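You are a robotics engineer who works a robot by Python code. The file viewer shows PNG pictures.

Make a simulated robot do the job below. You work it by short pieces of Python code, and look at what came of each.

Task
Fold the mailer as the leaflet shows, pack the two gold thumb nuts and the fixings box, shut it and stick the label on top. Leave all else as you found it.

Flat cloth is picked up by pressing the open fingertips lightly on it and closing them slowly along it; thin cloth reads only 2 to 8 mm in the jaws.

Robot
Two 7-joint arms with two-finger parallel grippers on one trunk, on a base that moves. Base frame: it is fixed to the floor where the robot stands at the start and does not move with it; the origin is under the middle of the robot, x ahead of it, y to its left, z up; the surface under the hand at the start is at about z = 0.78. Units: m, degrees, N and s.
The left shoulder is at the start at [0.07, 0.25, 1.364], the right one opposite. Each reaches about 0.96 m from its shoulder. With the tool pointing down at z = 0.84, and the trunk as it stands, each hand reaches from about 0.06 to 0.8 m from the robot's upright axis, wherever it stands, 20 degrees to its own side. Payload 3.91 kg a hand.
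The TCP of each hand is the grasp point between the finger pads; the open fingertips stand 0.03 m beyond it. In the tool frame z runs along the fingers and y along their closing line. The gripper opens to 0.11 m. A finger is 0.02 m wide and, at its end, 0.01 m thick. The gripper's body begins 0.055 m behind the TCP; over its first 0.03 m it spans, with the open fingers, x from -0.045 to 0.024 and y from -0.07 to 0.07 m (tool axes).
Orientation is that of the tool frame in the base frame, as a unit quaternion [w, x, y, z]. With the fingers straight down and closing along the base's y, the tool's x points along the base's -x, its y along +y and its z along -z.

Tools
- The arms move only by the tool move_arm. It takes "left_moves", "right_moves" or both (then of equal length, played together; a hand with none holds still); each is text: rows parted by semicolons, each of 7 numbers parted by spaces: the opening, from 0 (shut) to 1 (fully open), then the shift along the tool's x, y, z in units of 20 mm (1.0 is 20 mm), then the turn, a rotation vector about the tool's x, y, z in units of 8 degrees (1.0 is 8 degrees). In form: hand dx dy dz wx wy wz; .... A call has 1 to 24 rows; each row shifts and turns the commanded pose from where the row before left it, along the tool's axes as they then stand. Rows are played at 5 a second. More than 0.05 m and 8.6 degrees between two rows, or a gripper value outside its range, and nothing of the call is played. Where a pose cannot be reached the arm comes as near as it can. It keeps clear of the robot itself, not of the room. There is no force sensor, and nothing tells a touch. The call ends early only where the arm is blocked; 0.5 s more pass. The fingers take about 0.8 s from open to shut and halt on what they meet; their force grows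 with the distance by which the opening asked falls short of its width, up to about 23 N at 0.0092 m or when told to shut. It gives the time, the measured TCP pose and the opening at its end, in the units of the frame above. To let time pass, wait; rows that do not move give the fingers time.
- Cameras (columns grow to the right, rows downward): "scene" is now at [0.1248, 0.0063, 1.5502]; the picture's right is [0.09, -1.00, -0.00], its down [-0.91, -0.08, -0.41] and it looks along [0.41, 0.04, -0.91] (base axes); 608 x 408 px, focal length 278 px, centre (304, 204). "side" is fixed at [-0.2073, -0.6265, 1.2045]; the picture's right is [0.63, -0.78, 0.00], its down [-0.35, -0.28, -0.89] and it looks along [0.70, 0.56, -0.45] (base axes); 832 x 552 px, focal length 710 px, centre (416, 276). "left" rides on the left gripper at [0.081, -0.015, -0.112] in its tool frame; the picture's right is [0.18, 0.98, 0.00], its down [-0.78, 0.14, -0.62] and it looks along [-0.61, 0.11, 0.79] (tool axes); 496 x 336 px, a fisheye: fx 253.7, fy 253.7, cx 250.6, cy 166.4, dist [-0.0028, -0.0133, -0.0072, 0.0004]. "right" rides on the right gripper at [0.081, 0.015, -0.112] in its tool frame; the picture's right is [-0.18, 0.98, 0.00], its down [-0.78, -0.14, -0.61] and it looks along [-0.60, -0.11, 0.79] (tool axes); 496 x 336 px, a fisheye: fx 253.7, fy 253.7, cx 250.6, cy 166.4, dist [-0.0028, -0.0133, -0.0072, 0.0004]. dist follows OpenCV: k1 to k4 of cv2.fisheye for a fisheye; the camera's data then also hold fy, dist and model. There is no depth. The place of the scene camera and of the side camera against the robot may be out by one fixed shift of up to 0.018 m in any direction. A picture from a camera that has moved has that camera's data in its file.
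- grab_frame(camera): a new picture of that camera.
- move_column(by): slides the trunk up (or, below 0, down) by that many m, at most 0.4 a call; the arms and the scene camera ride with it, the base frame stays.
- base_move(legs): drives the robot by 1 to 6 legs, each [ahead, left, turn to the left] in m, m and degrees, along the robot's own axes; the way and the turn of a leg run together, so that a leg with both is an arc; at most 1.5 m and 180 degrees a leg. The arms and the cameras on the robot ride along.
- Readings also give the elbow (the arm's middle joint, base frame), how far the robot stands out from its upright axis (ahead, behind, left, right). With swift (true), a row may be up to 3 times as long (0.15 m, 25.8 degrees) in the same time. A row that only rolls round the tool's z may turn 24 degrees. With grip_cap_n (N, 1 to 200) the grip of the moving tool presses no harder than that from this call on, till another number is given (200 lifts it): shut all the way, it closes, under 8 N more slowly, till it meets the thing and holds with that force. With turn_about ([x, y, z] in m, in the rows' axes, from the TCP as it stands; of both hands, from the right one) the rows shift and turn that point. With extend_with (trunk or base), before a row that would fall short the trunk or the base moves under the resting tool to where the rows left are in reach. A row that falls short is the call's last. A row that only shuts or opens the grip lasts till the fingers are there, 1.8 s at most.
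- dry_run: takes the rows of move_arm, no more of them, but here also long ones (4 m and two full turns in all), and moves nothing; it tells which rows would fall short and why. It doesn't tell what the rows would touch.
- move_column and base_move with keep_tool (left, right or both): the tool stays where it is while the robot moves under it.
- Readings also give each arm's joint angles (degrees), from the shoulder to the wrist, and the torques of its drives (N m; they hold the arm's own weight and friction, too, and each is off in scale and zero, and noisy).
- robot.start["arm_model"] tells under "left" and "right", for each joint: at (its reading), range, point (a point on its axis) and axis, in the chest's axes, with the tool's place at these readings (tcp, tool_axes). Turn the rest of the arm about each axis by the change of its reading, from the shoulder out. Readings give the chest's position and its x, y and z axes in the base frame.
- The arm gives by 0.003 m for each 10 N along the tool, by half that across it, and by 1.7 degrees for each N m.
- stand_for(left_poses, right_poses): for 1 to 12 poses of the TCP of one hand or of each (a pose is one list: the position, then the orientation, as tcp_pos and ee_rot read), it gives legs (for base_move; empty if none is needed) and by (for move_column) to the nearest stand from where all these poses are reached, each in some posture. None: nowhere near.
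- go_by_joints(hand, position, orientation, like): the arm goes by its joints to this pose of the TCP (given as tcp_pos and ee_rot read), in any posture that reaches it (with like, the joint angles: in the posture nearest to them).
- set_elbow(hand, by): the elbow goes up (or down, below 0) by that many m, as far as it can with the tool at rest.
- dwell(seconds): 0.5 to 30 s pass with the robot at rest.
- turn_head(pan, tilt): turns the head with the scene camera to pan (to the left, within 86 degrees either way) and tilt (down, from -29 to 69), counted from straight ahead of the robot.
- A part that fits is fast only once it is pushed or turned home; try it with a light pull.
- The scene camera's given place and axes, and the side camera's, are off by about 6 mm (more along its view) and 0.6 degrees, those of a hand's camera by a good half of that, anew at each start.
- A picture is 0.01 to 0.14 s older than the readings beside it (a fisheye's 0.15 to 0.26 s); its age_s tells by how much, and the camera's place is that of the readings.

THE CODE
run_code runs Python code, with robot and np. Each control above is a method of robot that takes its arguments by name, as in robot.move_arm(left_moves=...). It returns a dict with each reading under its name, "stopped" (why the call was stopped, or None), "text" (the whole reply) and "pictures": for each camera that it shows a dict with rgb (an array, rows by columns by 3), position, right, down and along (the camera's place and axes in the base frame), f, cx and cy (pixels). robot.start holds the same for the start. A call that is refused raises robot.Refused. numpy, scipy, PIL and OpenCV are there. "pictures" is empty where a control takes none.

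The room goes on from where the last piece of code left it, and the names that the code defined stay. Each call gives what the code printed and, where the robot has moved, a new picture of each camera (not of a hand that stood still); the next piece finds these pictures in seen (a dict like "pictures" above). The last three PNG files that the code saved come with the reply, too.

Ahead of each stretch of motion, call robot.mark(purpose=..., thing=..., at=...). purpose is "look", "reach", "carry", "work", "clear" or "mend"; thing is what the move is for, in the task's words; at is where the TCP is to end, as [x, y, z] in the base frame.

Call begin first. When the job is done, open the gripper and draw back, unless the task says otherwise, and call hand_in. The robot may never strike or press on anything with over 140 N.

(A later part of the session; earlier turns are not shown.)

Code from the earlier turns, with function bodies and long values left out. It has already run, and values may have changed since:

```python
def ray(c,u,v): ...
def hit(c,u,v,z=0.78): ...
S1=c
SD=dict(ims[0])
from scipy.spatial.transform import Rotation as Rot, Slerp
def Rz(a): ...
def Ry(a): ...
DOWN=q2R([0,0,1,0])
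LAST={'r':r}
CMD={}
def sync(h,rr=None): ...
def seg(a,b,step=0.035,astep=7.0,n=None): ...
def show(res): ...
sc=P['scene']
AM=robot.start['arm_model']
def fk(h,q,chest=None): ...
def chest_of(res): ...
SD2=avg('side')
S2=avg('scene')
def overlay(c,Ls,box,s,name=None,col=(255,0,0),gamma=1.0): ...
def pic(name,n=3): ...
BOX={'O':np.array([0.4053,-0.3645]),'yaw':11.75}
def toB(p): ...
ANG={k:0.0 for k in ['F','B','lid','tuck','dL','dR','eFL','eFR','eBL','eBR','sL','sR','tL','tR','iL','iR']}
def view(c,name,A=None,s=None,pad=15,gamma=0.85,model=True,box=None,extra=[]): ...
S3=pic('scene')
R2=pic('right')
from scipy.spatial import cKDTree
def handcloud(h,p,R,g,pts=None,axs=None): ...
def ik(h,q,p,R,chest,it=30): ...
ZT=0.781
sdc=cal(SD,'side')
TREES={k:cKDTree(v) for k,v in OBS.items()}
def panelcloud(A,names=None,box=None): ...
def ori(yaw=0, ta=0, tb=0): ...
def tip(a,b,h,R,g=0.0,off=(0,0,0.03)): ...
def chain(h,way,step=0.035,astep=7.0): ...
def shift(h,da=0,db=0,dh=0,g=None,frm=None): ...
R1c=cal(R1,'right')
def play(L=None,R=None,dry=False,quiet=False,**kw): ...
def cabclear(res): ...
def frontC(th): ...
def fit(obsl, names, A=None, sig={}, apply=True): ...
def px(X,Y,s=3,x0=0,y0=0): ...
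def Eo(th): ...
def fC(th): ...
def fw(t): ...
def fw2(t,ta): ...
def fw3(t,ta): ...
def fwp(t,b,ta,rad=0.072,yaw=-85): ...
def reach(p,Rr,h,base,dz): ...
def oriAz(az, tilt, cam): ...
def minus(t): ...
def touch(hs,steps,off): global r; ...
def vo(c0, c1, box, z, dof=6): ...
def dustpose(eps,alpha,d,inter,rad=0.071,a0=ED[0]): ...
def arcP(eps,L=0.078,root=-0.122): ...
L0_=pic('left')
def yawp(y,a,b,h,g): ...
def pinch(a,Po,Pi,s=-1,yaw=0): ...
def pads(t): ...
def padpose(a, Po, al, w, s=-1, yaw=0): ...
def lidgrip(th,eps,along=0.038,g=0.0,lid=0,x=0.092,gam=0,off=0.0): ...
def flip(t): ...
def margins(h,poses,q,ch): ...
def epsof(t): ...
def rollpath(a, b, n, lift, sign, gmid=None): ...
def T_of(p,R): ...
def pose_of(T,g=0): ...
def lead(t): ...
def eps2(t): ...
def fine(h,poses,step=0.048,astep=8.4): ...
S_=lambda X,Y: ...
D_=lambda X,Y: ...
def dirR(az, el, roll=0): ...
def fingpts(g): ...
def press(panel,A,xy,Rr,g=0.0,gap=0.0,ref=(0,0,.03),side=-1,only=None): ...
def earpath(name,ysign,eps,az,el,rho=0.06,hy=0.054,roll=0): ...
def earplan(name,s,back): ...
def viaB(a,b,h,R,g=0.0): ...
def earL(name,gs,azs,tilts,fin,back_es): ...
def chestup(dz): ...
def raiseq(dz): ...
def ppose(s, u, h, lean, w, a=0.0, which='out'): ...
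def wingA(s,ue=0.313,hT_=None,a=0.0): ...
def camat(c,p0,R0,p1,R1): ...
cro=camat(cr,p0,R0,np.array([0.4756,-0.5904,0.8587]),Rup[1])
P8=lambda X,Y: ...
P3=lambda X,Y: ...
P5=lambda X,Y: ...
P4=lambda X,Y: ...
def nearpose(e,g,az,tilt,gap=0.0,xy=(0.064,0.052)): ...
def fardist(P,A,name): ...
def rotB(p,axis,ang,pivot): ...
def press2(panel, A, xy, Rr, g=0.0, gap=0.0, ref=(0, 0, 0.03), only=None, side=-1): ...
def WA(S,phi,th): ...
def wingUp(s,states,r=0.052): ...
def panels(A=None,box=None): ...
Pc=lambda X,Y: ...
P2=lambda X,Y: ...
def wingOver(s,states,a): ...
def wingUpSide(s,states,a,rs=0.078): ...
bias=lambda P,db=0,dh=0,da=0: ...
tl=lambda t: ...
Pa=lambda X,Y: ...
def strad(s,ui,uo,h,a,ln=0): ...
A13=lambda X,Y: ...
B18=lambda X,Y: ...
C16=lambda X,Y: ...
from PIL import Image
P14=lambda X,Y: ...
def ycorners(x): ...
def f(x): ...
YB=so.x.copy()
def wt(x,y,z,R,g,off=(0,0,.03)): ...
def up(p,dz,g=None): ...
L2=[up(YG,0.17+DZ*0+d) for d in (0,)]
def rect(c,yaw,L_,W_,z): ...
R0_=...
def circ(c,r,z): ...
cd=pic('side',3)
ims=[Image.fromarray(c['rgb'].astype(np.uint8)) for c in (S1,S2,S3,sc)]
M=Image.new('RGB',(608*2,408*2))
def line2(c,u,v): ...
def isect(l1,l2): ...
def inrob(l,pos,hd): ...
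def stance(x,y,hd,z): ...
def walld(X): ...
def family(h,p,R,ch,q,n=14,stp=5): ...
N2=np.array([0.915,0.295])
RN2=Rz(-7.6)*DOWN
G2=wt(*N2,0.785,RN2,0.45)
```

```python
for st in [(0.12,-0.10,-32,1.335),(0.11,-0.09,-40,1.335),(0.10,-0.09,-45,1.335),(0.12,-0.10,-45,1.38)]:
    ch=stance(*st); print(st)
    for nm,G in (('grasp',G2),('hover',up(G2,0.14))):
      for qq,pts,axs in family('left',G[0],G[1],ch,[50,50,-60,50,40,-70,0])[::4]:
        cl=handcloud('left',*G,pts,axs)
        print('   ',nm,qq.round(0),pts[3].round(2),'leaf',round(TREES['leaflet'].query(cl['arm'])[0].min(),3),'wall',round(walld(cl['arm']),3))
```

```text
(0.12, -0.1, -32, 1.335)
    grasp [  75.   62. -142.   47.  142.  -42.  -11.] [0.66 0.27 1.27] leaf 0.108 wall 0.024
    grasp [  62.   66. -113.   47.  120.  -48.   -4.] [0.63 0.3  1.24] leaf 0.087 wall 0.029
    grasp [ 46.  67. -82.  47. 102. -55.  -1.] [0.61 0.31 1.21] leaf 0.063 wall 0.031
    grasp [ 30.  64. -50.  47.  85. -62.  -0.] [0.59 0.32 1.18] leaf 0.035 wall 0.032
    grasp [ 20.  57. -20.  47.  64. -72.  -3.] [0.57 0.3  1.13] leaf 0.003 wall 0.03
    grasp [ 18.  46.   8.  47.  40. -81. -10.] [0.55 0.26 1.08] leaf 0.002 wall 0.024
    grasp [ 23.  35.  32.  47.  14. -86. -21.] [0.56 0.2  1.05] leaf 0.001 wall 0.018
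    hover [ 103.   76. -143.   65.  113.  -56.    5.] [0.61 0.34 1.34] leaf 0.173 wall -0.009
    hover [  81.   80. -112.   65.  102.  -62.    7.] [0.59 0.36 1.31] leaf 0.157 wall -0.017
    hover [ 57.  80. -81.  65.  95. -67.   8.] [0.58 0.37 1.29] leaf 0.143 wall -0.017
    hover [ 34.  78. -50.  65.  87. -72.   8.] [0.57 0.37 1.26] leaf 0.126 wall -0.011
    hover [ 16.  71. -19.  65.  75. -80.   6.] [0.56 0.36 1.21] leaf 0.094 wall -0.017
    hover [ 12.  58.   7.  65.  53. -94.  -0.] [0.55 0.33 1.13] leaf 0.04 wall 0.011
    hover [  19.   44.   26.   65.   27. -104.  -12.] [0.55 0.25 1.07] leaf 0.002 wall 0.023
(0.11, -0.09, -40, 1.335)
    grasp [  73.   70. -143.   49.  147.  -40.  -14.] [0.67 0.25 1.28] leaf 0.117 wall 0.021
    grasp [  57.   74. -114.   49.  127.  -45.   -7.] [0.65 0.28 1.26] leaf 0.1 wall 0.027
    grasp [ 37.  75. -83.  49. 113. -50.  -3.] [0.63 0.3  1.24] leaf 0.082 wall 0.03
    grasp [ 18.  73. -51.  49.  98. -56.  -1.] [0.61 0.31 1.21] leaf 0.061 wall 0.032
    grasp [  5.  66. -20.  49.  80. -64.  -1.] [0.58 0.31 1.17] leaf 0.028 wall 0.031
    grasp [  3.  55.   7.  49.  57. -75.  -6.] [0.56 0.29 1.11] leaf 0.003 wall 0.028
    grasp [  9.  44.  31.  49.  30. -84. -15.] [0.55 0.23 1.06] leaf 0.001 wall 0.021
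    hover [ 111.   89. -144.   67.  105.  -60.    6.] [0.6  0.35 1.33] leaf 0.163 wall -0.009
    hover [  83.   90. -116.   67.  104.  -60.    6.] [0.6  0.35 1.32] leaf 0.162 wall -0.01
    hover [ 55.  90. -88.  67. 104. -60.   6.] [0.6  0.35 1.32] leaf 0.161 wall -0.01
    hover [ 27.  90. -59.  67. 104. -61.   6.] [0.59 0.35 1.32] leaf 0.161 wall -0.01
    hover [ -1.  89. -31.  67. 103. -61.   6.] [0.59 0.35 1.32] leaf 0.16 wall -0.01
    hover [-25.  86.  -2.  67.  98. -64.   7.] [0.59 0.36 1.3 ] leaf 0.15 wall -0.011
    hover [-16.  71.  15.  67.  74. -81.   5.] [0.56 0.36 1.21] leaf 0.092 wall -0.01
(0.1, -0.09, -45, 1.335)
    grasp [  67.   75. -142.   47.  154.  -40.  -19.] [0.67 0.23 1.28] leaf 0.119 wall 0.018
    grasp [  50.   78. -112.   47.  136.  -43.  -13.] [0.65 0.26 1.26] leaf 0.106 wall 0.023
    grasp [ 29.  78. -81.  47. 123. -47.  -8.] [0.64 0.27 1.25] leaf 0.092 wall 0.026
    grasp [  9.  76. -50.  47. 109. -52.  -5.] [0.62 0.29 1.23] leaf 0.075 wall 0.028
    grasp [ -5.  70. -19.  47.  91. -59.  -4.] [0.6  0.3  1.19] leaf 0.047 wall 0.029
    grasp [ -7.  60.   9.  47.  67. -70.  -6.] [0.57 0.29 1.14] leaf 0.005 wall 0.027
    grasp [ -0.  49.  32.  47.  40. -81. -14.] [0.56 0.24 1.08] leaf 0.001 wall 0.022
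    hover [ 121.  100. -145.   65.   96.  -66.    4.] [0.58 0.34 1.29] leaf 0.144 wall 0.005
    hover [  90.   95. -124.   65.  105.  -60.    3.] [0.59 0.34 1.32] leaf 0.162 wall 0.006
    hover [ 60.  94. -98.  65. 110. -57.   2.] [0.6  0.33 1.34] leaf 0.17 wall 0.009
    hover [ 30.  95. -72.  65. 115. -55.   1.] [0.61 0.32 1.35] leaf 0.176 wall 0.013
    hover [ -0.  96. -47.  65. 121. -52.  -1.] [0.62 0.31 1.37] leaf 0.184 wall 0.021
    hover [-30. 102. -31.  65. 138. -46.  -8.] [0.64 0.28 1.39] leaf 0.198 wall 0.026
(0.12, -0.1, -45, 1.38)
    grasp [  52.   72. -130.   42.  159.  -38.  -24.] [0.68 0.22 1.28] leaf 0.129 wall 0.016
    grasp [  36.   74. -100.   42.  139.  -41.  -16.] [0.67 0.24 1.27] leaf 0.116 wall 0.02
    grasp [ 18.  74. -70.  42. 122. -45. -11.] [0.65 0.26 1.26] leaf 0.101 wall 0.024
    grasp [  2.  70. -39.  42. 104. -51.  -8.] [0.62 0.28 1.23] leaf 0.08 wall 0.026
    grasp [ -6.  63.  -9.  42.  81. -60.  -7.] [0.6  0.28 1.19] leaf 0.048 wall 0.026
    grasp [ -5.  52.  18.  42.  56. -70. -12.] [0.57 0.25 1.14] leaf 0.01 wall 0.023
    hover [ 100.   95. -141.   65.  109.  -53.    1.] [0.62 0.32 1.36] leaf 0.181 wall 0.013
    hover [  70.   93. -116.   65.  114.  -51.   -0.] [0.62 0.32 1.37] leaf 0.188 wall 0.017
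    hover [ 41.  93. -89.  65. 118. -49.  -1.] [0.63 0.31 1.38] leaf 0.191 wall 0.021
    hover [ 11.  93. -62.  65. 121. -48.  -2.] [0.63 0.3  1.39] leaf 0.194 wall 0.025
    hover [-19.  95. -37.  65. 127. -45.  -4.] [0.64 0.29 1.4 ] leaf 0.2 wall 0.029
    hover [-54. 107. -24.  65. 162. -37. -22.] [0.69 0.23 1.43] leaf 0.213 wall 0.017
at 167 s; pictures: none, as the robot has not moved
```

```python
def sim(h,steps,q,box=None,A=None,verbose=4,skip=('base',),extra={}):
    # steps: list of (pose, chest)
    pc={k:cKDTree(v) for k,v in panelcloud(A or {'dz':-1.5},box=box).items() if k not in skip} if box else {}
    rg=np.array(AM[h]['range']); worst={}; q=np.array(q,float); mm=np.full(7,999.)
    for i,(P,ch) in enumerate(steps):
        q0=q; q,e,pts,axs=ik(h,q,P[0],P[1],ch); mm=np.minimum(mm,np.minimum(q-rg[:,0],rg[:,1]-q))
        cl=handcloud(h,*P,pts,axs); d={}
        for part,X in cl.items():
            for k,t in {'leaflet':TREES['leaflet'],'cabinet':TREES['cabinet'],**pc,**extra}.items(): d[part+'-'+k]=t.query(X,distance_upper_bound=0.08)[0].min()
            d[part+'-wall']=walld(X)
            if part!='fing':
                on=(X[:,0]-0.19)*0.991-(X[:,1]+0.5)*0.132>0
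                if on.any(): d[part+'-table']=X[on,2].min()-ZT
        if e>0.002: d['IKFAIL']=-e
        if np.abs(q-q0).max()>22 and i: d['JUMP%d'%np.abs(q-q0).argmax()]=-np.abs(q-q0).max()/1e3
        for k,v in d.items():
            if v<0.045 and v<worst.get(k,(9,))[0]: worst[k]=(v,i)
        if verbose and (i%verbose==0 or i==len(steps)-1): print('  ',i,P[0].round(2),q.round(0),'elb',pts[3].round(2))
    print(h,'margins',mm.round(0),'|','; '.join('%s %.0f@%d'%(k,v[0]*1e3,v[1]) for k,v in worst.items()) or 'clear')
    return q
def at(P,ch): return [(p,ch) for p in P]
def stmove(P,s0,s1,n=8): return [(P,stance(*(np.array(s0)+(np.array(s1)-s0)*t))) for t in np.arange(1,n+1)/n]
SA=(0.078,-0.093,-14.7,1.335)
BOX2={'O':np.array([0.52,-0.45]),'yaw':-42.0}
def inbox(box):
    class C:
        def __enter__(s): s.o=dict(BOX); BOX.update(box)
        def __exit__(s,*a): BOX.update(s.o)
    return C()
gl_=CMD['left'][2]; tb=toB(CMD['left'][0]+CMD['left'][1].apply([0,0,.03])); print(tb)
with inbox(BOX2):
    LT=tip(*tb,ori(0),gl_)
Lturn=seg(CMD['left'],LT,step=0.03,astep=6)
ql=sim('left',at(Lturn,stance(*SA)),LAST['r']['left_joint angles'],verbose=9)
for SB in [(0.11,-0.10,-48,1.39)]:
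    SA2=SA[:3]+(SB[3],)
    Lup=chain(LT,[up(LT,0.07,0.35),[np.array([0.66,-0.23,1.02]),Rz(-30)*Ry(-12)*DOWN,0.4]])
    q1=sim('left',stmove(LT,SA,SA2,3)+at(Lup,stance(*SA2)),ql,BOX2,skip=('base','sL','tL','iL','eFL','eBL'))
    q2=sim('left',stmove(Lup[-1],SA2,SB),q1,BOX2)
    Lgo=chain(Lup[-1],[[np.array([0.80,-0.05,1.03]),Rz(-15)*Ry(-15)*DOWN,0.45],[np.array([0.87,0.18,0.99]),Rz(-7.6)*Ry(-8)*DOWN,0.45],up(G2,0.11),G2])
    q3=sim('left',at(Lgo,stance(*SB)),q2,BOX2,verbose=3)
```

```text
[-0.043  0.129  0.05 ]
   0 [ 0.42 -0.23  0.86] [  24.    9.  -67.  104.   27. -105.   92.] elb [0.39 0.13 0.98]
   8 [ 0.57 -0.33  0.86] [ 46.  -0. -71.  72.  43. -91.  37.] elb [0.49 0.03 1.06]
left margins [ 90.  23.  76.  40. 121.  10.  80.] | arm-leaflet 21@8
   0 [ 0.57 -0.33  0.86] [ 45.  -1. -71.  69.  43. -88.  36.] elb [0.48 0.03 1.08]
   4 [ 0.57 -0.33  0.93] [ 47.   0. -70.  73.  44. -92.  37.] elb [0.49 0.04 1.12]
   8 [ 0.64 -0.25  1.  ] [ 49.  13. -64.  88.  42. -93.  44.] elb [0.52 0.12 1.14]
   9 [ 0.66 -0.23  1.02] [ 49.  16. -63.  91.  42. -93.  45.] elb [0.52 0.14 1.14]
left margins [110.  21.  74.  53. 120.  22. 127.] | fing-F 34@0; arm-leaflet 28@0
   0 [ 0.66 -0.23  1.02] [ 47.  21. -61.  95.  42. -94.  47.] elb [0.54 0.14 1.14]
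   4 [ 0.66 -0.23  1.02] [ 37.  41. -52. 112.  44. -94.  58.] elb [0.61 0.16 1.15]
   7 [ 0.66 -0.23  1.02] [ 25.  58. -45. 122.  47. -89.  68.] elb [0.66 0.16 1.2 ]
left margins [ 91.  44.  86.  22. 117.  20. 104.] | arm-leaflet 15@4
   0 [ 0.68 -0.2   1.02] [ 23.  63. -43. 123.  49. -85.  68.] elb [0.66 0.18 1.22]
   3 [ 0.74 -0.13  1.03] [ 15.  78. -38. 120.  55. -72.  69.] elb [0.66 0.25 1.3 ]
   6 [ 0.8  -0.05  1.03] [  8.  91. -39. 115.  62. -55.  68.] elb [0.65 0.27 1.39]
   9 [0.83 0.05 1.01] [  4. 102. -47. 107.  75. -38.  59.] elb [0.64 0.27 1.46]
   12 [0.86 0.15 1.  ] [  3. 105. -57.  96.  98. -29.  35.] elb [0.64 0.27 1.48]
   15 [0.89 0.24 0.96] [  8.  98. -65.  76. 121. -35.   7.] elb [0.64 0.28 1.43]
   18 [0.92 0.3  0.9 ] [ 10.  86. -67.  54. 129. -44. -10.] elb [0.65 0.27 1.34]
   21 [0.92 0.3  0.82] [ 12.  72. -66.  36. 127. -46. -16.] elb [0.65 0.24 1.25]
left margins [ 68.  42.  80.  21.  35.  30. 103.] | body-wall 18@17; arm-wall 20@21
at 167 s; pictures: none, as the robot has not moved
```

```python
ZH=1.47
SA2=SA[:3]+(ZH,)
q0=sim('left',stmove(CMD['left'],SA,SA2,5),LAST['r']['left_joint angles'],verbose=0)
ql=sim('left',at(Lturn,stance(*SA2)),q0,verbose=9)
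for SB in [(0.11,-0.10,-45,ZH)]:
    Lup=chain(LT,[up(LT,0.07,0.35),[np.array([0.68,-0.22,1.02]),Rz(-30)*Ry(-8)*DOWN,0.4]])
    q1=sim('left',at(Lup,stance(*SA2)),ql,BOX2,skip=('base','sL','tL','iL','eFL','eBL'))
    q2=sim('left',stmove(Lup[-1],SA2,SB),q1,BOX2)
    Lgo=chain(Lup[-1],[[np.array([0.80,-0.05,1.03]),Rz(-15)*Ry(-8)*DOWN,0.45],[np.array([0.87,0.18,1.02]),Rz(-7.6)*Ry(-4)*DOWN,0.45],up(G2,0.19)])
    q3=sim('left',at(Lgo,stance(*SB)),q2,BOX2,verbose=3)
    SB2=SB[:3]+(ZH-0.10,)
    q4=sim('left',at(seg(up(G2,0.09),G2,n=4),stance(*SB2)),q3,BOX2,verbose=3)
```

```text
left margins [ 84.  32.  77.  40. 141.  13.  75.] | clear
   0 [ 0.42 -0.23  0.86] [ 21.   8. -71.  86.  22. -86.  88.] elb [0.36 0.13 1.1 ]
   8 [ 0.57 -0.33  0.86] [ 42.  -6. -75.  49.  41. -73.  29.] elb [0.45 0.   1.18]
left margins [ 87.  17.  72.  47. 123.  29.  84.] | clear
   0 [ 0.57 -0.33  0.9 ] [ 43.  -4. -75.  56.  41. -78.  32.] elb [0.46 0.01 1.18]
   4 [ 0.64 -0.26  0.99] [ 46.   9. -69.  74.  43. -84.  38.] elb [0.5 0.1 1.2]
   6 [ 0.68 -0.22  1.02] [ 48.  15. -66.  79.  43. -85.  40.] elb [0.51 0.14 1.21]
left margins [109.  19.  72.  54. 121.  30. 132.] | fing-F 35@0
   0 [ 0.68 -0.22  1.02] [ 46.  20. -65.  84.  43. -86.  43.] elb [0.53 0.14 1.21]
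   4 [ 0.68 -0.22  1.02] [ 37.  39. -58. 100.  45. -85.  53.] elb [0.59 0.16 1.22]
   7 [ 0.68 -0.22  1.02] [ 27.  54. -53. 110.  47. -81.  62.] elb [0.65 0.16 1.26]
left margins [ 93.  43.  82.  34. 117.  29. 110.] | clear
   0 [ 0.7  -0.19  1.02] [ 26.  58. -51. 110.  49. -78.  62.] elb [0.65 0.18 1.27]
   3 [ 0.76 -0.11  1.03] [ 20.  70. -47. 107.  56. -69.  60.] elb [0.64 0.24 1.33]
   6 [ 0.81 -0.02  1.03] [ 15.  80. -46. 102.  66. -58.  56.] elb [0.64 0.28 1.39]
   9 [0.84 0.08 1.02] [  8.  89. -48.  94.  79. -47.  45.] elb [0.63 0.3  1.45]
   12 [0.87 0.18 1.02] [  5.  93. -52.  83.  99. -40.  26.] elb [0.63 0.3  1.47]
   15 [0.9  0.27 1.01] [  5.  89. -54.  65. 114. -45.   3.] elb [0.63 0.3  1.45]
   16 [0.92 0.3  1.01] [  5.  86. -53.  57. 117. -49.  -3.] elb [0.63 0.3  1.43]
left margins [ 70.  54.  93.  34.  47.  37. 110.] | arm-wall 29@12; body-wall 18@16
   0 [0.92 0.3  0.88] [  6.  83. -53.  54. 115. -49.  -4.] elb [0.63 0.29 1.31]
   3 [0.92 0.3  0.82] [ 10.  72. -52.  41. 111. -50.  -9.] elb [0.63 0.27 1.24]
left margins [ 72.  64.  94.  39.  49.  65. 163.] | body-wall 18@0; arm-wall 25@3
at 167 s; pictures: none, as the robot has not moved
```

```python
def Rcols(x,z): x=np.array(x,float); z=np.array(z,float); return Rot.from_matrix(np.c_[x,np.cross(z,x),z])
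def flapgrip(s,A,beta=20,x=0.055,y=0.118,g=0.025,back=0.0,box=None,cam=1):
    M=panels({**A,'dz':-1.5},box)['M'+('dL' if s>0 else 'dR')]; X=M[:3,0]; Y=-s*M[:3,1]; b=np.radians(beta)
    z=-(np.cos(b)*Y+np.sin(b)*X); xt=cam*(np.cos(b)*X-np.sin(b)*Y)
    return [M[:3,3]+x*X+y*Y-z*(0.03+back),Rcols(xt,z),g]
def tuckgrip(s,A,x=0.06,depth=0.016,g=0.025,back=0.0,box=None,cam=1,gam=0):
    M=panels({**A,'dz':-1.5},box)['Mtuck']; X=M[:3,0]; Y=s*M[:3,1]; b=np.radians(gam)
    z=-(np.cos(b)*Y+np.sin(b)*X); xt=cam*(np.cos(b)*X-np.sin(b)*Y)
    return [M[:3,3]+x*X+(0.1175-depth)*Y-z*(0.03+back),Rcols(xt,z),g]
def Aof(phi,**k): B=k.get('B',ANG['B']); return {**k,'lid':180-phi-B}
SB=(0.11,-0.10,-45,ZH); chB=stance(*SB)
As=[Aof(86,dL=t,dR=t) for t in np.linspace(0,102,14)]+[Aof(p,dL=t,dR=t) for p,t in zip(np.linspace(86,40,8)[1:],np.linspace(102,95,8)[1:])]
for beta in (15,25):
  for h,s,qs in (('left',1,[30,30,-60,90,40,-80,100]),('left',1,[30,30,-60,90,40,-80,-100]),('right',-1,[40,40,-70,90,50,-70,-60]),('right',-1,[40,40,-70,90,50,-70,100])):
    P=[flapgrip(s,A,beta,box=BOX2) for A in As]
    q=ik(h,qs,P[0][0],P[0][1],chB,it=100)[0]
    print(beta,end=' '); qe=sim(h,at(P,chB),q,verbose=7)
```

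```text
15    0 [ 0.71 -0.37  1.02] [ 59.  44. -85.  86.  77. -59. -47.] elb [0.71 0.03 1.32]
   7 [ 0.65 -0.35  1.01] [ 51.  45. -81. 102.  48. -62.  29.] elb [0.69 0.06 1.29]
   14 [ 0.6  -0.37  1.  ] [ 42.  36. -76. 105.  24. -79.  84.] elb [0.65 0.02 1.22]
   20 [ 0.55 -0.32  0.92] [ 25.  35. -88.  98. -41. -72. 113.] elb [0.59 0.08 1.16]
left margins [91. 57. 59. 35. 87. 34. 59.] | arm-leaflet 38@20
15    0 [ 0.71 -0.37  1.02] [ 31.  30. -36.  86.  52. -85. -60.] elb [0.61 0.03 1.18]
   7 [ 0.65 -0.35  1.01] [ 16.  24. -28. 102.  28. -86.  -2.] elb [0.53 0.05 1.12]
   14 [ 0.6  -0.37  1.  ] [  8.  10. -26. 105.  -3. -87.  41.] elb [0.43 0.02 1.08]
   20 [ 0.55 -0.32  0.92] [-15.  10. -27.  98. -58. -34.  75.] elb [0.32 0.13 1.08]
left margins [ 51.  31. 111.  35. 106.  20.  97.] | arm-leaflet 30@2
15    0 [ 0.46 -0.64  1.02] [ 47.  29. -62.  80.  62. -74. -52.] elb [ 0.05 -0.64  1.23]
   7 [ 0.44 -0.59  1.01] [ 35.  28. -56.  96.  37. -77.  13.] elb [ 0.01 -0.6   1.18]
   14 [ 0.45 -0.54  1.  ] [ 25.  18. -53.  99.  10. -86.  62.] elb [ 0.03 -0.53  1.13]
   20 [ 0.4  -0.5   0.92] [  8.  23. -64.  93. -51. -57.  94.] elb [-0.07 -0.47  1.1 ]
right margins [ 74.  38.  83.  41. 102.  24.  78.] | clear
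15    0 [ 0.46 -0.64  1.02] [ 67.  32. -95.  80.  82. -56. -46.] elb [ 0.07 -0.69  1.33]
   7 [ 0.44 -0.59  1.01] [ 61.  35. -93.  96.  51. -59.  33.] elb [ 0.04 -0.69  1.31]
   14 [ 0.45 -0.54  1.  ] [ 52.  26. -88.  99.  28. -77.  88.] elb [ 0.07 -0.64  1.24]
   20 [ 0.4  -0.5   0.92] [  36.   26. -102.   93.  -35.  -76.  116.] elb [ 0.02 -0.59  1.17]
right margins [102.  48.  45.  41.  82.  36.  56.] | clear
25    0 [ 0.71 -0.37  1.02] [ 62.  46. -90.  84.  92. -49. -58.] elb [0.71 0.04 1.33]
   7 [ 0.65 -0.35  1.01] [ 52.  49. -86. 105.  39. -49.  37.] elb [0.69 0.08 1.3 ]
   14 [ 0.59 -0.37  1.  ] [ 40.  36. -79. 107.  10. -79.  90.] elb [0.64 0.03 1.22]
   20 [ 0.55 -0.32  0.91] [ 24.  32. -92.  92. -53. -77. 120.] elb [0.58 0.07 1.15]
left margins [90. 55. 54. 36. 72. 34. 52.] | arm-leaflet 36@20
25    0 [ 0.71 -0.37  1.02] [ 29.  32. -33.  84.  62. -80. -65.] elb [0.61 0.04 1.18]
   7 [ 0.65 -0.35  1.01] [ 10.  26. -25. 105.  28. -74.  -3.] elb [0.51 0.09 1.12]
   14 [ 0.59 -0.37  1.  ] [  2.   7. -25. 107. -14. -78.  41.] elb [0.39 0.03 1.07]
   20 [ 0.55 -0.32  0.91] [-18.   3. -20.  92. -92. -25. 100.] elb [0.27 0.11 1.08]
left margins [ 48.  26. 114.  36.  72.  29.  72.] | arm-leaflet 33@2; JUMP4 -27@20
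25    0 [ 0.46 -0.65  1.02] [ 45.  31. -60.  78.  72. -68. -60.] elb [ 0.03 -0.64  1.23]
   7 [ 0.43 -0.59  1.01] [ 30.  32. -54. 100.  33. -66.  14.] elb [-0.02 -0.6   1.17]
   14 [ 0.45 -0.53  1.  ] [ 19.  16. -52. 101.  -4. -81.  62.] elb [ 0.01 -0.5   1.11]
   20 [ 0.4  -0.5   0.91] [  4.  20. -61.  88. -69. -55. 105.] elb [-0.07 -0.44  1.09]
right margins [70. 37. 86. 41. 92. 28. 67.] | arm-cabinet 41@20
25    0 [ 0.46 -0.65  1.02] [  71.   34. -104.   78.  100.  -44.  -58.] elb [ 0.06 -0.7   1.36]
   7 [ 0.43 -0.59  1.01] [  66.   37. -104.  100.   41.  -46.   45.] elb [ 0.03 -0.7   1.33]
   14 [ 0.45 -0.53  1.  ] [ 53.  26. -95. 101.  16. -77.  97.] elb [ 0.08 -0.65  1.25]
   20 [ 0.4  -0.5   0.91] [  38.   23. -110.   88.  -43.  -83.  125.] elb [ 0.05 -0.58  1.17]
right margins [96. 46. 35. 41. 64. 32. 47.] | clear
at 167 s; pictures: none, as the robot has not moved
```

```python
BOX2={'O':np.array([0.51,-0.455]),'yaw':-42.0}
with inbox(BOX2):
    N2P=tip(-0.003,0.068,0.004,ori(0),0.15); N2H=tip(-0.025,0.068,0.12,ori(0),0.15); via=tip(-0.03,0.24,0.17,ori(10),0.15)
    YP=tip(0.005,0.0,0.003,ori(0),0.4); YH=tip(-0.02,0.0,0.12,ori(0),0.4)
q5=sim('left',stmove(up(G2,0.0),SB[:3]+(ZH-0.1,),SB[:3]+(ZH-0.1,),1),q4,verbose=0)
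back=chain(up(G2,0.10),[up(G2,0.13),[np.array([0.85,0.12,0.96]),Rz(-15)*DOWN,0.15],[np.array([0.76,-0.12,0.98]),Rz(-25)*DOWN,0.15],via,N2H,N2P])
q5=sim('left',at(back,chB),q4,BOX2,verbose=5)
for yawoff in (0,180):
    RY=Rz(YB[2]+90+yawoff)*DOWN
    YG=wt(YB[0],YB[1],0.783,RY,0.7)
    with inbox(BOX2): v2=tip(-0.12,0.14,0.13,ori(0),0.5)
    v2[1]=seg(N2H,YG,n=10)[2][1]
    P=chain(N2P,[N2H,v2,up(YG,0.08),YG])
    q6=sim('left',at(P,chB),q5,BOX2,verbose=5)
for s,h,qs in ((-1,'right',[25,25,-80,90,-40,-65,100]),(1,'left',[25,35,-88,98,-41,-72,113])):
  for cam in (1,-1):
    P=[tuckgrip(s,Aof(40,tuck=t),box=BOX2,cam=cam) for t in np.linspace(0,102,8)]
    p0=flapgrip(s,Aof(40,dL=95,dR=95),15,box=BOX2,back=0.05); q=ik(h,qs,p0[0],p0[1],chB,it=100)[0]
    pre=seg(p0,tuckgrip(s,Aof(40,tuck=0),box=BOX2,cam=cam,back=0.05)); print(h,cam,len(pre))
    sim(h,at(pre+P,chB),q,verbose=6)
```

```text
left margins [ 76.  75.  95.  39.  53.  65. 163.] | body-wall 18@0; arm-wall 25@0
   0 [0.92 0.3  0.94] [  8.  77. -52.  48. 113. -50.  -7.] elb [0.63 0.28 1.37]
   5 [0.86 0.15 0.96] [ 12.  82. -56.  77.  92. -46.  22.] elb [0.63 0.29 1.4 ]
   10 [0.8  0.   0.97] [ 20.  75. -55.  92.  72. -57.  42.] elb [0.64 0.26 1.36]
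   15 [ 0.74 -0.14  0.98] [ 28.  62. -56.  99.  60. -72.  52.] elb [0.65 0.2  1.3 ]
   20 [ 0.65 -0.26  0.98] [ 33.  47. -61. 102.  52. -82.  61.] elb [0.65 0.11 1.24]
   25 [ 0.56 -0.37  0.94] [ 36.  29. -68.  92.  44. -84.  61.] elb [ 0.61 -0.    1.18]
   30 [ 0.55 -0.4   0.82] [ 34.  17. -71.  66.  41. -69.  52.] elb [ 0.57 -0.06  1.15]
left margins [ 73.  40.  76.  42.  51.  31. 110.] | body-wall 18@0; arm-wall 27@0; arm-tuck 15@29; fing-tL 35@29; fing-iL 35@29; arm-leaflet 29@28; arm-lid 11@30; fing-eFL 38@29; fing-eBL 38@30; fing-sL 41@30; body-eFL 9@30; body-eBL 4@30; body-sL 2@30; body-tL 2@30; body-iL 2@30
   0 [ 0.55 -0.4   0.85] [ 35.  19. -71.  73.  41. -73.  55.] elb [ 0.58 -0.05  1.16]
   5 [ 0.53 -0.34  0.94] [ 31.  30. -66.  97.  41. -86.  75.] elb [0.6  0.02 1.17]
   10 [ 0.49 -0.22  0.94] [ 14.  41. -59. 114.  33. -86. 111.] elb [0.57 0.14 1.17]
   15 [ 0.43 -0.09  0.91] [ -9.  50. -53. 124.  20. -78. 145.] elb [0.52 0.26 1.2 ]
   20 [0.37 0.04 0.89] [-48.  45. -27. 125.   5. -64. 166.] elb [0.39 0.37 1.26]
   23 [0.37 0.04 0.81] [-42.  39. -31. 111.   5. -56. 163.] elb [0.37 0.34 1.22]
left margins [ 18.  42.  76.  18. 121.  28.   5.] | fing-eFL 38@0; fing-eBL 39@0; fing-sL 38@5; fing-tL 35@0; fing-iL 35@0; body-eFL 36@0; body-eBL 33@0; body-sL 31@0; body-tL 31@0; body-iL 31@0; arm-leaflet 29@1; arm-lid 15@0; arm-tuck 15@0; fing-F 39@5; fing-leaflet 44@16; body-leaflet 43@16; arm-wall 14@20
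   0 [ 0.55 -0.4   0.85] [ 35.  19. -71.  73.  41. -73.  55.] elb [ 0.58 -0.05  1.16]
   5 [ 0.53 -0.33  0.94] [ 34.  32. -71.  99.  43. -83.  55.] elb [0.62 0.02 1.19]
   10 [ 0.47 -0.18  0.93] [ 27.  48. -80. 118.  35. -77.  44.] elb [0.63 0.14 1.22]
   15 [ 0.41 -0.04  0.91] [ 16.  59. -92. 126.  16. -67.  35.] elb [0.62 0.22 1.26]
   20 [0.37 0.04 0.84] [  9.  59. -99. 116.   1. -57.  32.] elb [0.59 0.24 1.25]
   21 [0.37 0.04 0.81] [  8.  56. -99. 111.   1. -54.  32.] elb [0.59 0.23 1.24]
left margins [ 74.  42.  48.  18. 121.  31. 111.] | fing-eFL 38@0; fing-eBL 39@0; fing-sL 38@5; fing-tL 35@0; fing-iL 35@0; body-eFL 36@0; body-eBL 33@0; body-sL 31@0; body-tL 31@0; body-iL 31@0; arm-leaflet 29@1; arm-lid 15@0; arm-tuck 15@0; fing-F 39@5; body-leaflet 41@12; fing-leaflet 31@14
right 1 19
   0 [ 0.35 -0.47  0.94] [ 18.  33. -82. 105. -41. -67. 104.] elb [-0.08 -0.55  1.14]
   6 [ 0.35 -0.49  0.97] [ 27.  47. -80. 112.  -2. -34. 109.] elb [-0.12 -0.62  1.22]
   12 [ 0.34 -0.52  0.99] [  66.   48. -123.  101.   38.   17.  115.] elb [-0.04 -0.71  1.35]
   18 [ 0.33 -0.54  1.02] [  69.   39. -136.   81.   36.   65.  148.] elb [ 0.02 -0.7   1.34]
   24 [ 0.36 -0.5   0.95] [  52.   34. -118.   69.   24.   62.   80.] elb [ 0.02 -0.66  1.25]
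   26 [ 0.37 -0.51  0.93] [  48.   30. -112.   60.   18.   66.   56.] elb [ 0.03 -0.64  1.23]
right margins [ 84.  53.  11.  32. 123.  48.  24.] | cam-table 44@26
right -1 17
   0 [ 0.35 -0.48  0.94] [ 19.  33. -85. 102. -51. -67. 103.] elb [-0.08 -0.55  1.14]
   6 [ 0.34 -0.5   0.97] [ 29.  44. -96.  98. -90. -48. 122.] elb [-0.1  -0.62  1.21]
   12 [ 0.33 -0.52  1.  ] [  49.   46. -114.   88. -134.  -52.  148.] elb [-0.06 -0.67  1.28]
   18 [ 0.36 -0.49  1.01] [  57.   40. -118.   81. -157.  -56.  140.] elb [-0.   -0.68  1.29]
   24 [ 0.37 -0.51  0.93] [  47.   31. -111.   60. -163.  -65.   57.] elb [ 0.03 -0.64  1.23]
right margins [85. 54. 24. 42.  1. 48. 17.] | clear
left 1 19
   0 [ 0.51 -0.3   0.94] [ 22.  38. -89. 108. -40. -74. 113.] elb [0.59 0.1  1.17]
   6 [ 0.53 -0.29  0.97] [ 29.  54. -86. 115. -13. -35. 125.] elb [0.65 0.16 1.25]
   12 [ 0.55 -0.28  0.99] [  50.   59. -105.  103.   12.   14.  135.] elb [0.69 0.15 1.32]
   18 [ 0.57 -0.27  1.02] [  53.   53. -112.   84.   18.   60.  157.] elb [0.69 0.1  1.31]
   24 [ 0.53 -0.3   0.95] [ 36.  44. -93.  73.   6.  59.  89.] elb [0.65 0.08 1.23]
   26 [ 0.55 -0.31  0.93] [ 33.  39. -87.  64.   0.  63.  63.] elb [0.63 0.07 1.2 ]
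left margins [ 88.  61.  35.  29. 124.  41.  15.] | arm-leaflet 5@10; cam-leaflet 39@23; cam-table 44@26
left -1 17
   0 [ 0.51 -0.3   0.94] [ 23.  38. -92. 105. -49. -75. 111.] elb [0.59 0.1  1.17]
   6 [ 0.54 -0.29  0.97] [  33.   48. -104.  100.  -86.  -58.  122.] elb [0.64 0.13 1.23]
   12 [ 0.56 -0.27  1.  ] [  50.   52. -118.   90. -128.  -56.  143.] elb [0.69 0.1  1.29]
   18 [ 0.53 -0.3   1.01] [  57.   46. -121.   85. -152.  -57.  134.] elb [0.7  0.05 1.31]
   24 [ 0.55 -0.31  0.93] [  44.   38. -108.   64. -162.  -65.   54.] elb [0.66 0.03 1.23]
left margins [89. 61. 20. 39.  2. 40. 22.] | arm-leaflet 0@8; body-leaflet 43@12
at 167 s; pictures: none, as the robot has not moved
```

```python
robot.mark(purpose='clear',thing='gold thumb nut',at=[float(v) for v in CMD['right'][0]+[0,0,0.135]])
r=robot.move_column(by=0.135,keep_tool='left'); LAST['r']=r; print(r['stopped']); sync('right',r); show(r)
with inbox(BOX2):
    LT=tip(*tb,ori(0),gl_)
    RP=shift('right',db=-0.075,dh=0.02,g=0.3,frm=flapgrip(-1,Aof(86),15))
    RV=tip(-0.04,-0.2,0.18,ori(110),0.35)
Lturn=seg(CMD['left'],LT,step=0.03,astep=6)
Rm=chain('right',[shift('right',da=-0.07,db=-0.07,dh=0.02),RV,RP],step=0.04)
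Lm=[CMD['left']]*2+Lturn; print(len(Lm),len(Rm))
ch=chest_of(r); qr=r['right_joint angles']
for i in range(max(len(Lm),len(Rm))):
    Pl=Lm[min(i,len(Lm)-1)]; Pr=Rm[min(i,len(Rm)-1)]
    yw=BOX['yaw']+np.degrees((Pl[1]*CMD['left'][1].inv()).as_rotvec()[2]); O=Pl[0][:2]-Rz(yw).apply([tb[0],tb[1],0])[:2]
    qr=sim('right',[(Pr,ch)],qr,{'O':O,'yaw':yw},verbose=0)
print(qr.round(0))
ql=sim('left',at(Lm,ch),r['left_joint angles'],verbose=0)
```

```text
None
t 169.4 chest z 1.4705
left [ 0.3977 -0.2227  0.862 ] err mm [-1.6  0.4 -1.6] deg [-0.1 -0.1 -0.1] w 0.0097 q [17.4, 9.4, -70.1, 89.5, 19.4, -86.7, 94.3] elb [0.3418, 0.1429, 1.0917] tq [10.18, -4.57, 2.94, 7.94, 0.04, -0.15, 0.09]
right [ 0.4738 -0.4086  0.9497] err mm [0. 0. 0.] deg [0. 0. 0.] w 0.041 q [43.9, 43.0, -81.9, 102.5, 51.4, -74.9, -53.7] elb [0.2239, -0.6556, 1.2546] tq [18.5, 6.28, 12.25, 4.34, 0.58, -0.26, -0.1]
11 12
right margins [109.  70.  65.  39. 112.  41. 117.] | body-lid 41@0; body-tuck 41@0; body-dR 42@0; arm-tuck 38@0
right margins [109.  75.  66.  37. 111.  43. 115.] | clear
right margins [108.  80.  66.  35. 110.  45. 113.] | clear
right margins [107.  83.  67.  33. 109.  46. 118.] | clear
right margins [106.  84.  68.  32. 109.  47. 123.] | clear
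right margins [104.  80.  69.  31. 108.  49. 128.] | clear
right margins [103.  77.  70.  30. 107.  50. 132.] | clear
right margins [102.  74.  71.  29. 106.  52. 137.] | clear
right margins [102.  71.  72.  32. 100.  57. 135.] | clear
right margins [103.  69.  74.  36.  94.  62. 133.] | clear
right margins [103.  67.  76.  40.  87.  66. 131.] | fing-dR 27@0
right margins [103.  66.  77.  44.  80.  69. 128.] | fing-dR 43@0
[ 37.  81. -70. 100.  84. -46. -44.]
left margins [ 84.  16.  71.  48. 124.  28.  78.] | clear
at 169 s; pictures: scene, right, side
```

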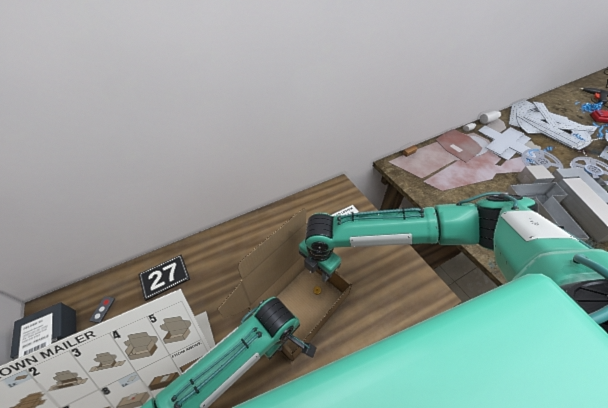

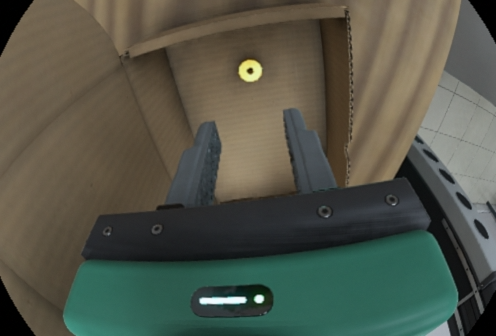

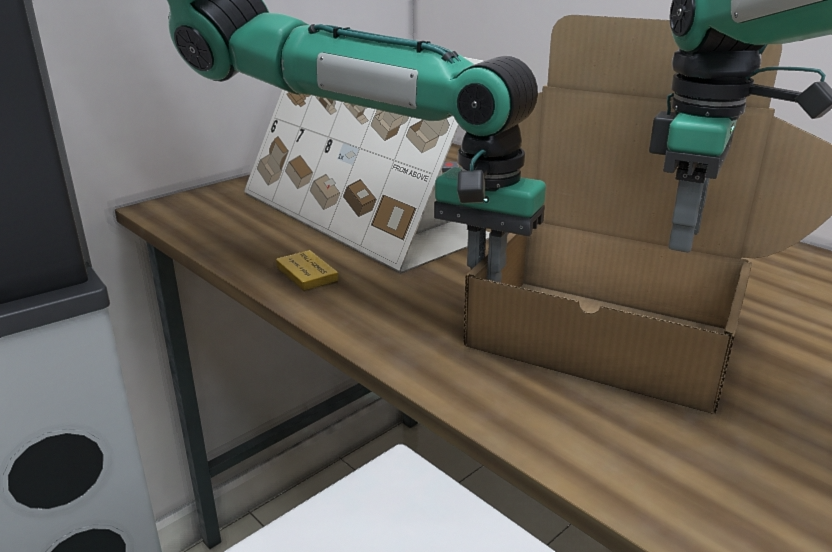

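```python
robot.mark(purpose='carry',thing='mailer, turned to face the robot',at=[float(v) for v in LT[0]])
Lturn=seg(CMD['left'],LT,n=10)
Lm=[CMD['left']]*2+Lturn+[up(LT,0,0.35)]
res=play(Lm,Rm)
BOX.update({'O':BOX2['O'].copy(),'yaw':BOX2['yaw']})
cR=pic('right',3); cL=pic('left',3); cd=pic('side',3); cs=pic('scene',3)
ims=[Image.fromarray(c['rgb'].astype(np.uint8)) for c in (L2,R2,R1c,L0_,R0_,cro)]
M=Image.new('RGB',(496*3,336*2))
for i,im in enumerate(ims): M.paste(im.resize((496,336)),((i%3)*496,(i//3)*336))
M.save('m.png')
view(cd,'d.png',A={'dz':-1.5},box=(500,0,832,460),s=2)
view(cs,'s.png',A={'dz':-1.5},box=(220,160,420,350),s=6)
```

```text
t 173.1 chest z 1.4706
left [ 0.5599 -0.3315  0.8651] err mm [-4.5 -1.1  1.5] deg [-0.2 -0.2 -0.1] w 0.0384 q [40.3, -5.9, -74.8, 52.2, 38.6, -73.9, 31.6] elb [0.447, 0.0074, 1.1752] tq [18.62, -8.46, 4.79, 5.92, 0.06, -0.01, 0.02]
right [ 0.3939 -0.7036  1.0376] err mm [-2.3 -1.6  0.4] deg [-0.1 -0.3  0.2] w 0.0329 q [35.3, 81.6, -68.1, 100.9, 83.7, -45.4, -44.1] elb [0.0289, -0.7463, 1.412] tq [10.93, 17.14, 12.92, 1.23, 0.46, 0.15, 0.01]
Traceback (most recent call last):
  File "code158", line 7, in <module>
    ims=[Image.fromarray(c['rgb'].astype(np.uint8)) for c in (L2,R2,R1c,L0_,R0_,cro)]
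                         ~^^^^^^^
TypeError: list indices must be integers or slices, not str
at 173 s; pictures: scene, right, left, side
```

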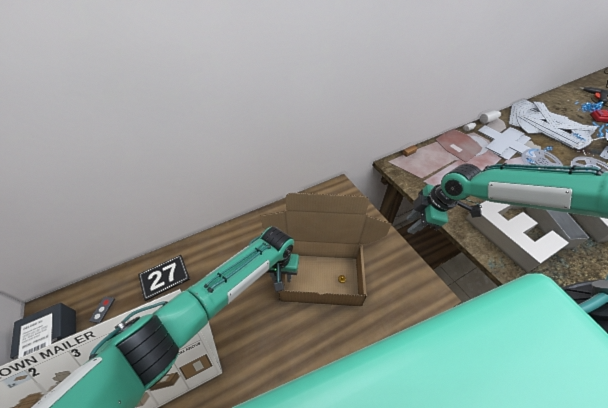

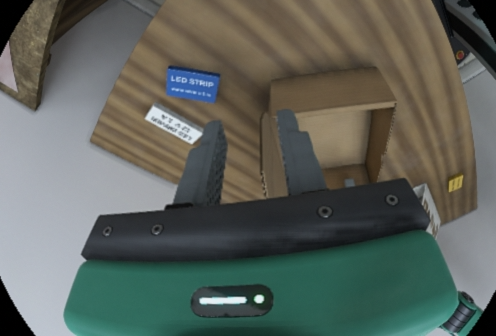

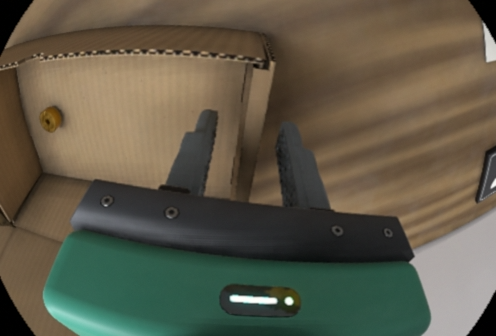

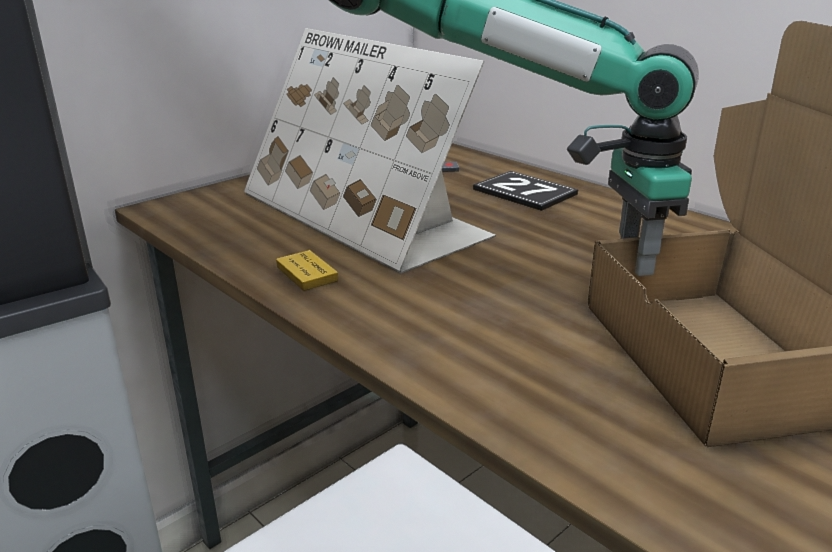

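```python
names=[k for k,v in globals().items() if isinstance(v,dict) and 'rgb' in v and v.get('model')=='fisheye']; print(names)
cs_=[globals()[k] for k in names]+[robot.start['pictures'][k] for k in ('left','right')]
M=Image.new('RGB',(496*3,336*4))
for i,c_ in enumerate(cs_[-12:]): M.paste(Image.fromarray((255*(c_['rgb']/255.)**0.7).astype(np.uint8)),((i%3)*496,(i//3)*336))
M.save('m.png')
view(cd,'d.png',A={'dz':-1.5},box=(560,0,832,460),s=3)
view(cs,'s.png',A={'dz':-1.5},box=(240,170,420,320),s=7)
```

```text
['c', 'R2', 'R1c', 'cR', 'cL', 'cr', 'L0_', 'R1_', 'L1_', 'cl_', 'cro']
d.png box (560, 0, 832, 460) scale 3
s.png box (240, 170, 420, 320) scale 7
at 173 s; pictures: m.png, d.png, s.png
```

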